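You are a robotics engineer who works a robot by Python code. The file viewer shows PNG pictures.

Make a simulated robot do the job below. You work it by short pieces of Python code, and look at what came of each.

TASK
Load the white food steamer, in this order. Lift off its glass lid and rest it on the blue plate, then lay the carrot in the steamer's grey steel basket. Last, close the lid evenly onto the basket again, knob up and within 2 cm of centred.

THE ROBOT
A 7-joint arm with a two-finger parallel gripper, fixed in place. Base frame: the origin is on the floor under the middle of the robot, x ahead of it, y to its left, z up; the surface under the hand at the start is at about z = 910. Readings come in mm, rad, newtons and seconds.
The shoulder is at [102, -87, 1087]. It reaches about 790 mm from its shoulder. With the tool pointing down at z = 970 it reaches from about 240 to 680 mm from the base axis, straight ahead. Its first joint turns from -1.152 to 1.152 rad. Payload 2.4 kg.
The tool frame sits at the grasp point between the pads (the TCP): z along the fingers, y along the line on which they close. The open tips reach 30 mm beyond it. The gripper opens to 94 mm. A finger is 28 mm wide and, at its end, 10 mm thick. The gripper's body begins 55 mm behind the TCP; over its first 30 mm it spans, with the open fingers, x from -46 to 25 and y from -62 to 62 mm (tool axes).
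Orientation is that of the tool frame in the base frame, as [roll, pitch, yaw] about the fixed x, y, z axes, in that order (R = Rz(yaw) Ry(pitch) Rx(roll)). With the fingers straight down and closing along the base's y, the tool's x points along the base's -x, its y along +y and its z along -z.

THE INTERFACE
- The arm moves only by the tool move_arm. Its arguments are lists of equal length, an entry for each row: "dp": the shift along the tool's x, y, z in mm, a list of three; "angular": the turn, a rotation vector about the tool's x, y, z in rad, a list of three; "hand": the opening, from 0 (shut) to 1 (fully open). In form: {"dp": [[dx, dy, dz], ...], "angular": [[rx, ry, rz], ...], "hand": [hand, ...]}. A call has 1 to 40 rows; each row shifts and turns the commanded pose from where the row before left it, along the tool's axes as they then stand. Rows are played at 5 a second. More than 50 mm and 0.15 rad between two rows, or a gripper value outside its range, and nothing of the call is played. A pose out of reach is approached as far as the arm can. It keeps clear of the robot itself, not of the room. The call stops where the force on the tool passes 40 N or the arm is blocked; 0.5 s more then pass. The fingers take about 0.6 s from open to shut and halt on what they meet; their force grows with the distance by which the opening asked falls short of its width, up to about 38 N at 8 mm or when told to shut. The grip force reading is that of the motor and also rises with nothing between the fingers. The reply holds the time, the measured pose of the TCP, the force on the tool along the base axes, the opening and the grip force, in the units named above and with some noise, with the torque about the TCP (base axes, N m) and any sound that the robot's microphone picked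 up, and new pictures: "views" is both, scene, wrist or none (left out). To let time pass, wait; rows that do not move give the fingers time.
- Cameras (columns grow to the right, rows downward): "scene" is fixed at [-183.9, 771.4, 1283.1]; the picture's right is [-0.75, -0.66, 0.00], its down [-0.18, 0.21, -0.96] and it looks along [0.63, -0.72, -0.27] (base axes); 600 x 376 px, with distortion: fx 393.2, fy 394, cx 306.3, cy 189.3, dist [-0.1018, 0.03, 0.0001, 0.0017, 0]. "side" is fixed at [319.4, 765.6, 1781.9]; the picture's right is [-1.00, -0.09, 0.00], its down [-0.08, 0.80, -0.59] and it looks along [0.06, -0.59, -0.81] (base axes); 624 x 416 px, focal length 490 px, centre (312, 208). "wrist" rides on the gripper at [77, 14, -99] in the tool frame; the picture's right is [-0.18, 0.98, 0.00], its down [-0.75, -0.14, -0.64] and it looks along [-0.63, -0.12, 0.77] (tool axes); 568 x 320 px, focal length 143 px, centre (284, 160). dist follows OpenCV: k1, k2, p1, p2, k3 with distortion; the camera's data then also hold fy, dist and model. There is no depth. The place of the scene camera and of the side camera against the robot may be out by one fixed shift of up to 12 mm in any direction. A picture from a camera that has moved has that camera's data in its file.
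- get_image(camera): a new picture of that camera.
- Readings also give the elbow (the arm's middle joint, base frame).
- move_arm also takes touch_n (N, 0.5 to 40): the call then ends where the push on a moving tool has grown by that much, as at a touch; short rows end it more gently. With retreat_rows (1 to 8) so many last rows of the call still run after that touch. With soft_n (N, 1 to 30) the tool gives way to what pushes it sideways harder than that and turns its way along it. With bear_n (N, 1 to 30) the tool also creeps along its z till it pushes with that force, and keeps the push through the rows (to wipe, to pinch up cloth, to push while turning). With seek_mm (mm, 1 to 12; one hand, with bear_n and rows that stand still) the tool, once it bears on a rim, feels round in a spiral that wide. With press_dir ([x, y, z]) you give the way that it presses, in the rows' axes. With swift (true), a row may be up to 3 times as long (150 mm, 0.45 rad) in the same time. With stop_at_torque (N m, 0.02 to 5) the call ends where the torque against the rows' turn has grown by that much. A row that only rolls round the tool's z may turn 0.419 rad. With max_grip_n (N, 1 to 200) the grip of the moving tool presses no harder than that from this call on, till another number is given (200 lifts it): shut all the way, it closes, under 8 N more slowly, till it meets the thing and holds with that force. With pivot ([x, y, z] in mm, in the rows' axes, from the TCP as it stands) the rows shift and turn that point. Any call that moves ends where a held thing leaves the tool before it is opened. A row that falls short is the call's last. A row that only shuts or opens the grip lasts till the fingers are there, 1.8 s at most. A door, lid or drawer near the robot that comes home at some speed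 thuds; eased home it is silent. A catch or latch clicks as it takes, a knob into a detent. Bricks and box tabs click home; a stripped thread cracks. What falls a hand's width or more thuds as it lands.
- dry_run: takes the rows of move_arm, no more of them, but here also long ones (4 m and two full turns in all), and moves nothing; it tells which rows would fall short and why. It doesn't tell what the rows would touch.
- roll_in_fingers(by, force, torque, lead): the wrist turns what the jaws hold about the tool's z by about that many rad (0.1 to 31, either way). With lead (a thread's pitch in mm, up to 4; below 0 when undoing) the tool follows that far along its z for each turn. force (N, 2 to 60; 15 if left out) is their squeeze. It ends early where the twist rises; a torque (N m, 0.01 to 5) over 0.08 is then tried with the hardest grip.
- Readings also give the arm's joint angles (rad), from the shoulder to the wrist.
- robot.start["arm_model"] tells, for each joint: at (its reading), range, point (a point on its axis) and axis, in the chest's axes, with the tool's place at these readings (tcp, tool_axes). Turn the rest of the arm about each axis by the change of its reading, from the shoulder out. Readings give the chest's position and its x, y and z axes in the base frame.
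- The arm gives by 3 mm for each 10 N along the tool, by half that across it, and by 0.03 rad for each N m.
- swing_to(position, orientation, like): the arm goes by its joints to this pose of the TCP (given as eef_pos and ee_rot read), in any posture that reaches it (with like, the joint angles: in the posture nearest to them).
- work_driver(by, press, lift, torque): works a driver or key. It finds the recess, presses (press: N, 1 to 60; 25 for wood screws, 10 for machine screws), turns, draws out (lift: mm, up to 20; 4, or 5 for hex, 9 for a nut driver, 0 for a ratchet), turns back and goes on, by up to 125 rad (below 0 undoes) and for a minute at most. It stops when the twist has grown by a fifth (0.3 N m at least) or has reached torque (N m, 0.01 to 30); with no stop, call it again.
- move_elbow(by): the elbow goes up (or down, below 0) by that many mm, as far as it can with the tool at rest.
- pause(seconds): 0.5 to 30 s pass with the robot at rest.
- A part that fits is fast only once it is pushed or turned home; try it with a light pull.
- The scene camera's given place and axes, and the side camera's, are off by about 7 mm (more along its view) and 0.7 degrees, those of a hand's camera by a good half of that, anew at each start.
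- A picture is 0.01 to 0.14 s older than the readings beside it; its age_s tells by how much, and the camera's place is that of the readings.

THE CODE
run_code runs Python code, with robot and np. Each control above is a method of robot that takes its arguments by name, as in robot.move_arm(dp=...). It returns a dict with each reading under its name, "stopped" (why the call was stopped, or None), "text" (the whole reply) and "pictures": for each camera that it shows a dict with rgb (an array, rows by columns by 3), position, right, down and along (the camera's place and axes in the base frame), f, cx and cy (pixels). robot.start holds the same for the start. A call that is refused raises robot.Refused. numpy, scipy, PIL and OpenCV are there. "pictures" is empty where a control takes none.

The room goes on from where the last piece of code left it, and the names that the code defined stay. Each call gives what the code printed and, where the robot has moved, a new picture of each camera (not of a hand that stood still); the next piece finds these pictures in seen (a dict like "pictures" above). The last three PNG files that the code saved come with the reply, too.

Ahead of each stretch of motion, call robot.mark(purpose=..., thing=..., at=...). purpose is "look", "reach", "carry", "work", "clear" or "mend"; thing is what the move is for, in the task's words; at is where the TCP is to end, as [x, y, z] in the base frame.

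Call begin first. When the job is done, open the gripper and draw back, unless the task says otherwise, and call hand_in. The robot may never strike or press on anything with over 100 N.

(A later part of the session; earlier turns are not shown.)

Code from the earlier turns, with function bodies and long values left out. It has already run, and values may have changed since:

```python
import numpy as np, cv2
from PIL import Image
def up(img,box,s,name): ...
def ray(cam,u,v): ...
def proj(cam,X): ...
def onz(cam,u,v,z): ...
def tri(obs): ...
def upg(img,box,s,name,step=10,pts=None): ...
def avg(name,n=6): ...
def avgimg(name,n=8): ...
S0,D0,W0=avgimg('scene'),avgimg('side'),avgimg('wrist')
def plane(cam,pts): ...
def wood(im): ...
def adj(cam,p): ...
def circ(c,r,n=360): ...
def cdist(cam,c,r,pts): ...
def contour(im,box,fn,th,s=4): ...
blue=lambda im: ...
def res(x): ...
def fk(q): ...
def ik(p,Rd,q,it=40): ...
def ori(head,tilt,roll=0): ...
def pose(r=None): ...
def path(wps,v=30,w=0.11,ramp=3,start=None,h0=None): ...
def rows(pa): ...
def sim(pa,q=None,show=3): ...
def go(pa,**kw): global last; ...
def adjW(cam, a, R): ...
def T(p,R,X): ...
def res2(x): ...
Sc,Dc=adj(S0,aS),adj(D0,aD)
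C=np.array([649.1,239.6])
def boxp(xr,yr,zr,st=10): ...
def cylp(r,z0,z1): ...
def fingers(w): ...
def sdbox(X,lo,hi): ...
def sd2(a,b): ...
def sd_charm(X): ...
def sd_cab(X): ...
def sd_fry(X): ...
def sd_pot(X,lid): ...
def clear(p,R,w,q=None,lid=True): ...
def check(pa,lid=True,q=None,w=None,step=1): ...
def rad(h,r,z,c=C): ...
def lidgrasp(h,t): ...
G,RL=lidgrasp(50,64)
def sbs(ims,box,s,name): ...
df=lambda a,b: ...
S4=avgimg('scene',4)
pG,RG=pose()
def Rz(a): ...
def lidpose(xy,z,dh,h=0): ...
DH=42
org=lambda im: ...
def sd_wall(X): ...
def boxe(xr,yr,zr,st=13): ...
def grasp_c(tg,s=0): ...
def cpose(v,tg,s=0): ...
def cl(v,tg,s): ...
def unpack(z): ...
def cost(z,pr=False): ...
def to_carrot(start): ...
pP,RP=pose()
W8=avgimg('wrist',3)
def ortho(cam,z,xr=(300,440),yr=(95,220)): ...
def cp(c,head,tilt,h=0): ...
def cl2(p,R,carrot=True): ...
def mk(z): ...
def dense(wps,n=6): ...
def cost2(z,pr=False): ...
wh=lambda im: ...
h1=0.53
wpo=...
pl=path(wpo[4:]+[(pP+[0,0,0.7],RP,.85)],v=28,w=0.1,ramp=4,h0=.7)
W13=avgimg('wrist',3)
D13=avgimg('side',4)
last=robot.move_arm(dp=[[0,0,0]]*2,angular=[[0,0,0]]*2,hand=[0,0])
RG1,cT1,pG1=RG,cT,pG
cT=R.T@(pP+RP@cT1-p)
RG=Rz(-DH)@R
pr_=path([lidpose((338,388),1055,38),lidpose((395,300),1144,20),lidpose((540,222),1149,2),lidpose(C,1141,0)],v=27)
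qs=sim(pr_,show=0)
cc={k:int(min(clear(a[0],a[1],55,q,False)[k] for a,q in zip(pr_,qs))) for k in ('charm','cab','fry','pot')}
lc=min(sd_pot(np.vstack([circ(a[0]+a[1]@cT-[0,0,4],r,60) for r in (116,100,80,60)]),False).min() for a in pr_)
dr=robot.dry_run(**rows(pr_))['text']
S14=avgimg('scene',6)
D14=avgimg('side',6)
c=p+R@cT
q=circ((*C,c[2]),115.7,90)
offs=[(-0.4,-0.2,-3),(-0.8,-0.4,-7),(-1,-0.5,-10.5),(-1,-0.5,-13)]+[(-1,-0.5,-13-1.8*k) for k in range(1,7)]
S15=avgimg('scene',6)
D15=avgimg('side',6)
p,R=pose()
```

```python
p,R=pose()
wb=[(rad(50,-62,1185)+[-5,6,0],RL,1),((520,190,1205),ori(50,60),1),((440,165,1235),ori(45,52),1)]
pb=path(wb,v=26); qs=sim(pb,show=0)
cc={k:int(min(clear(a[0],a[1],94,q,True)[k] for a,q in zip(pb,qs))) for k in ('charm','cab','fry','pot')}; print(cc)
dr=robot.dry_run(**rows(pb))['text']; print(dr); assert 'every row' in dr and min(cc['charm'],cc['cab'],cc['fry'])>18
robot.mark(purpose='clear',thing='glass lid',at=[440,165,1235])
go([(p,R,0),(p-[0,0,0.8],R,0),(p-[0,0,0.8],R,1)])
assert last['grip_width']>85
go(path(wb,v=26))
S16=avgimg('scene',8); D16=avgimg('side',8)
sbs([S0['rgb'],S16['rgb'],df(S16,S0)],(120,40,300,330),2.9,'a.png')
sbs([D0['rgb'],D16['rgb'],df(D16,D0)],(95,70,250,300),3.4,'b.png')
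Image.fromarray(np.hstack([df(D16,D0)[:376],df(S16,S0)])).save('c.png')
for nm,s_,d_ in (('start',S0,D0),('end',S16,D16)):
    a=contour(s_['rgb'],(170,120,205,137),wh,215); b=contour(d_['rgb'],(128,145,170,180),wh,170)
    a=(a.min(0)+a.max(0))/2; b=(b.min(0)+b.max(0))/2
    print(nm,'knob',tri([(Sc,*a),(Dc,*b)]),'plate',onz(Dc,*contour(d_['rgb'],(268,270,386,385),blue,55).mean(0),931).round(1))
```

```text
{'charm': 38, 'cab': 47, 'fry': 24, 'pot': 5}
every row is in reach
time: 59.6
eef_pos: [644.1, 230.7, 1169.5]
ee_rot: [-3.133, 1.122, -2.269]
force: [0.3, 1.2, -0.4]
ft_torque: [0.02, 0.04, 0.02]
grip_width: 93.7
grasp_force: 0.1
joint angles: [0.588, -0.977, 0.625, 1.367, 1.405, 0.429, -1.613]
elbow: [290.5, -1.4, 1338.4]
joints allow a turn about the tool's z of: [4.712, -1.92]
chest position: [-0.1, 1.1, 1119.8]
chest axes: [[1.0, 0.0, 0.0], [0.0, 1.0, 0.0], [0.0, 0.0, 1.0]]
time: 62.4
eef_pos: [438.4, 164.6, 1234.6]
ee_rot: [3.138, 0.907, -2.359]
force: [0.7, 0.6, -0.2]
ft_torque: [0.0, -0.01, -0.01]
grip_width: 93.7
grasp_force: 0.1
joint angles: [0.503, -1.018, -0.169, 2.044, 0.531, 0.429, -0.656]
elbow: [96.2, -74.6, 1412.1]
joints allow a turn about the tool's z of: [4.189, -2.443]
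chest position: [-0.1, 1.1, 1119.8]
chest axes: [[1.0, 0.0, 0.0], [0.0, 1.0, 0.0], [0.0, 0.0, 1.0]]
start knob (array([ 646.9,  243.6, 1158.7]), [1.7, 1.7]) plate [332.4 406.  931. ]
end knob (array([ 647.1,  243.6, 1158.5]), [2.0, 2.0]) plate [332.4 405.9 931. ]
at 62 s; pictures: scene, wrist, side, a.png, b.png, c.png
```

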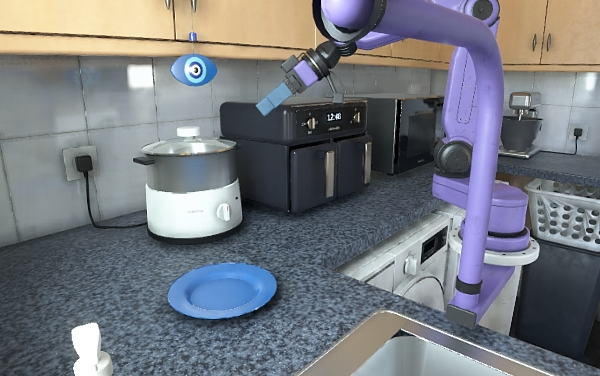

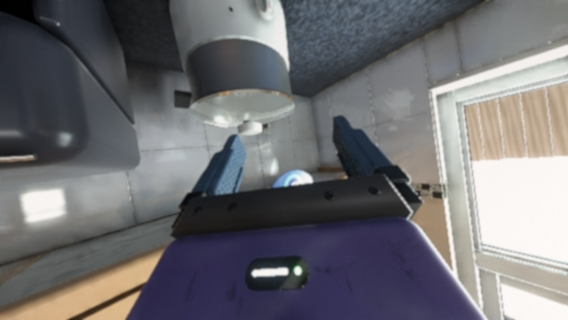

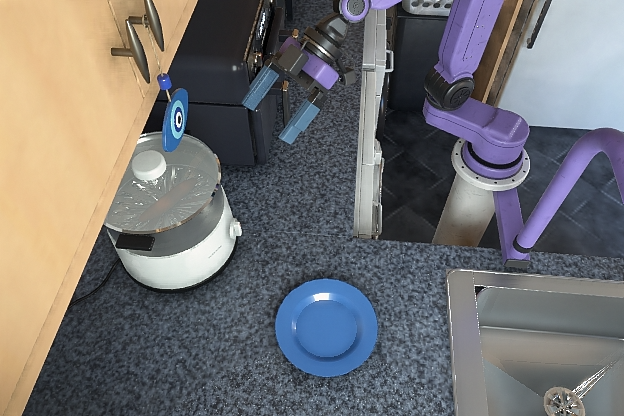

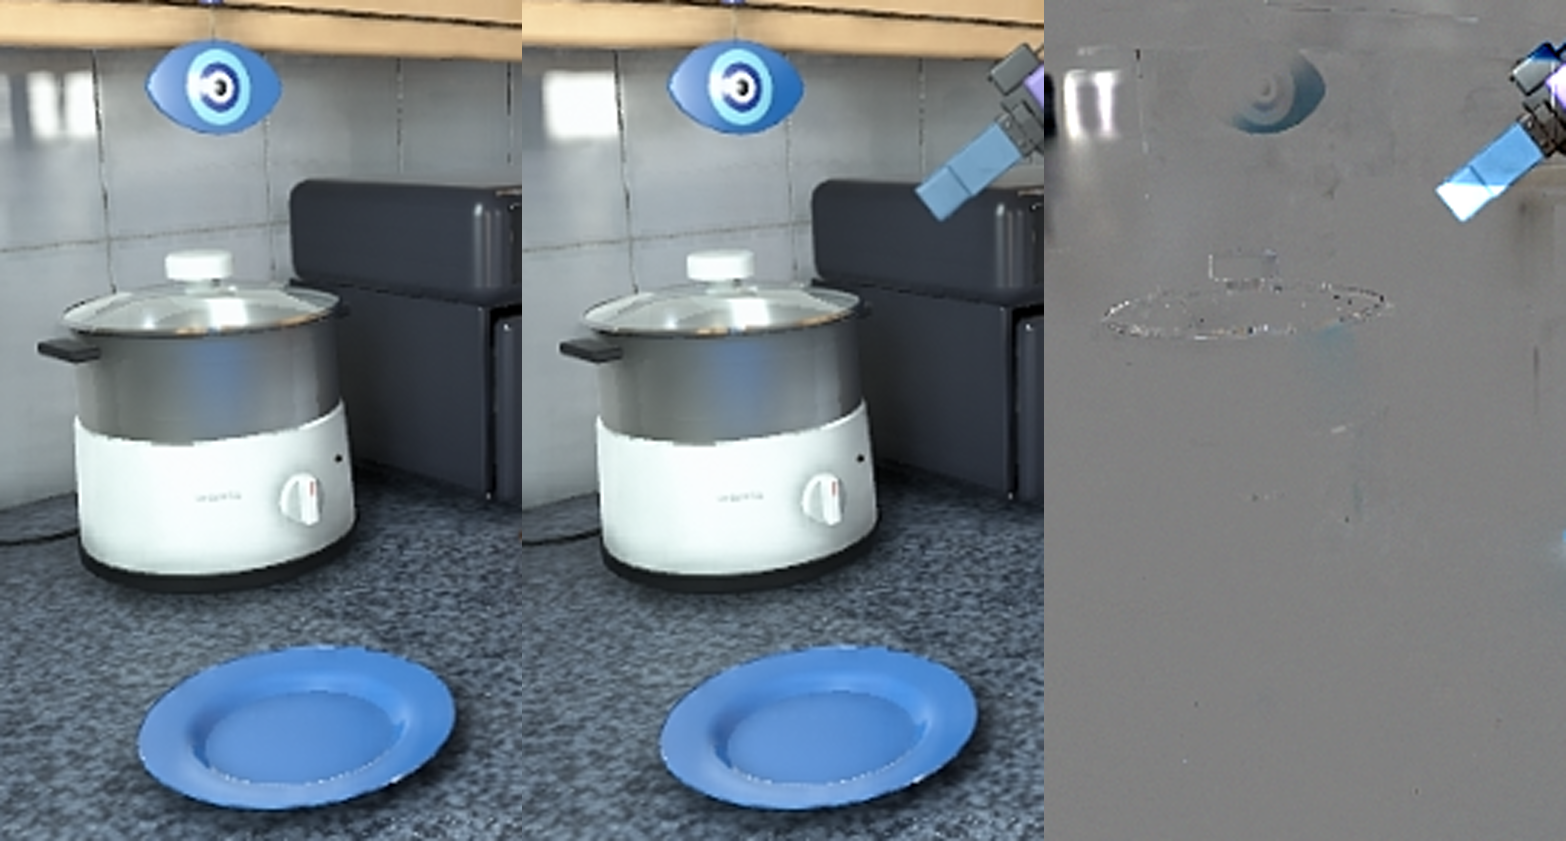

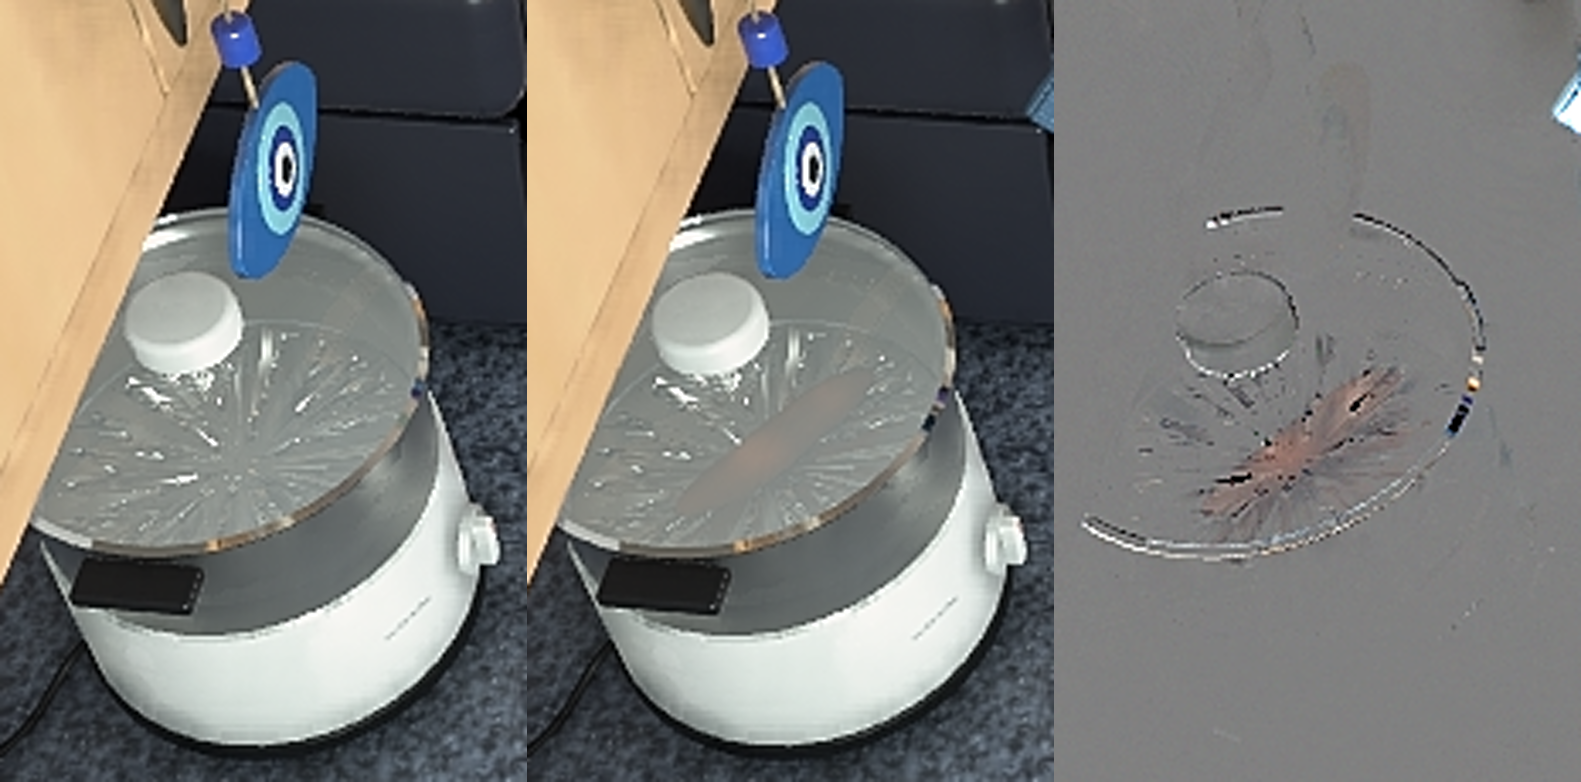

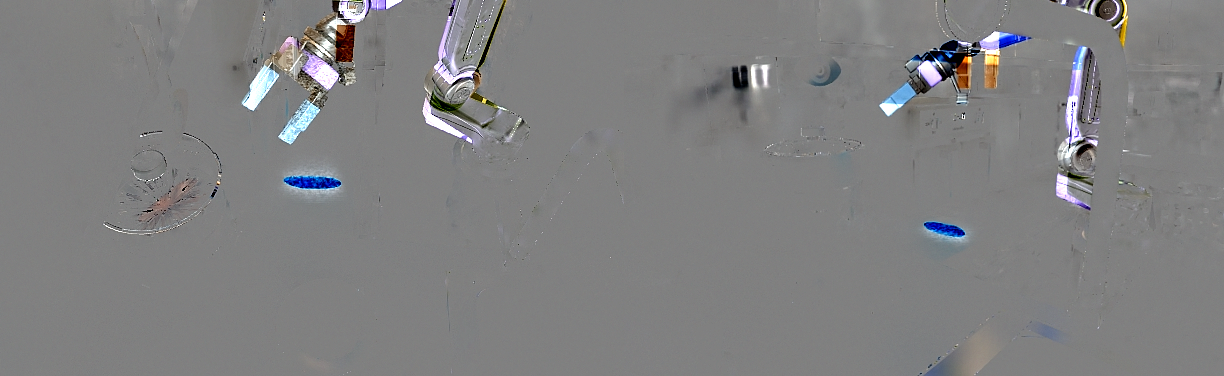

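Request:
hand_in()

```text
Handed in.
```

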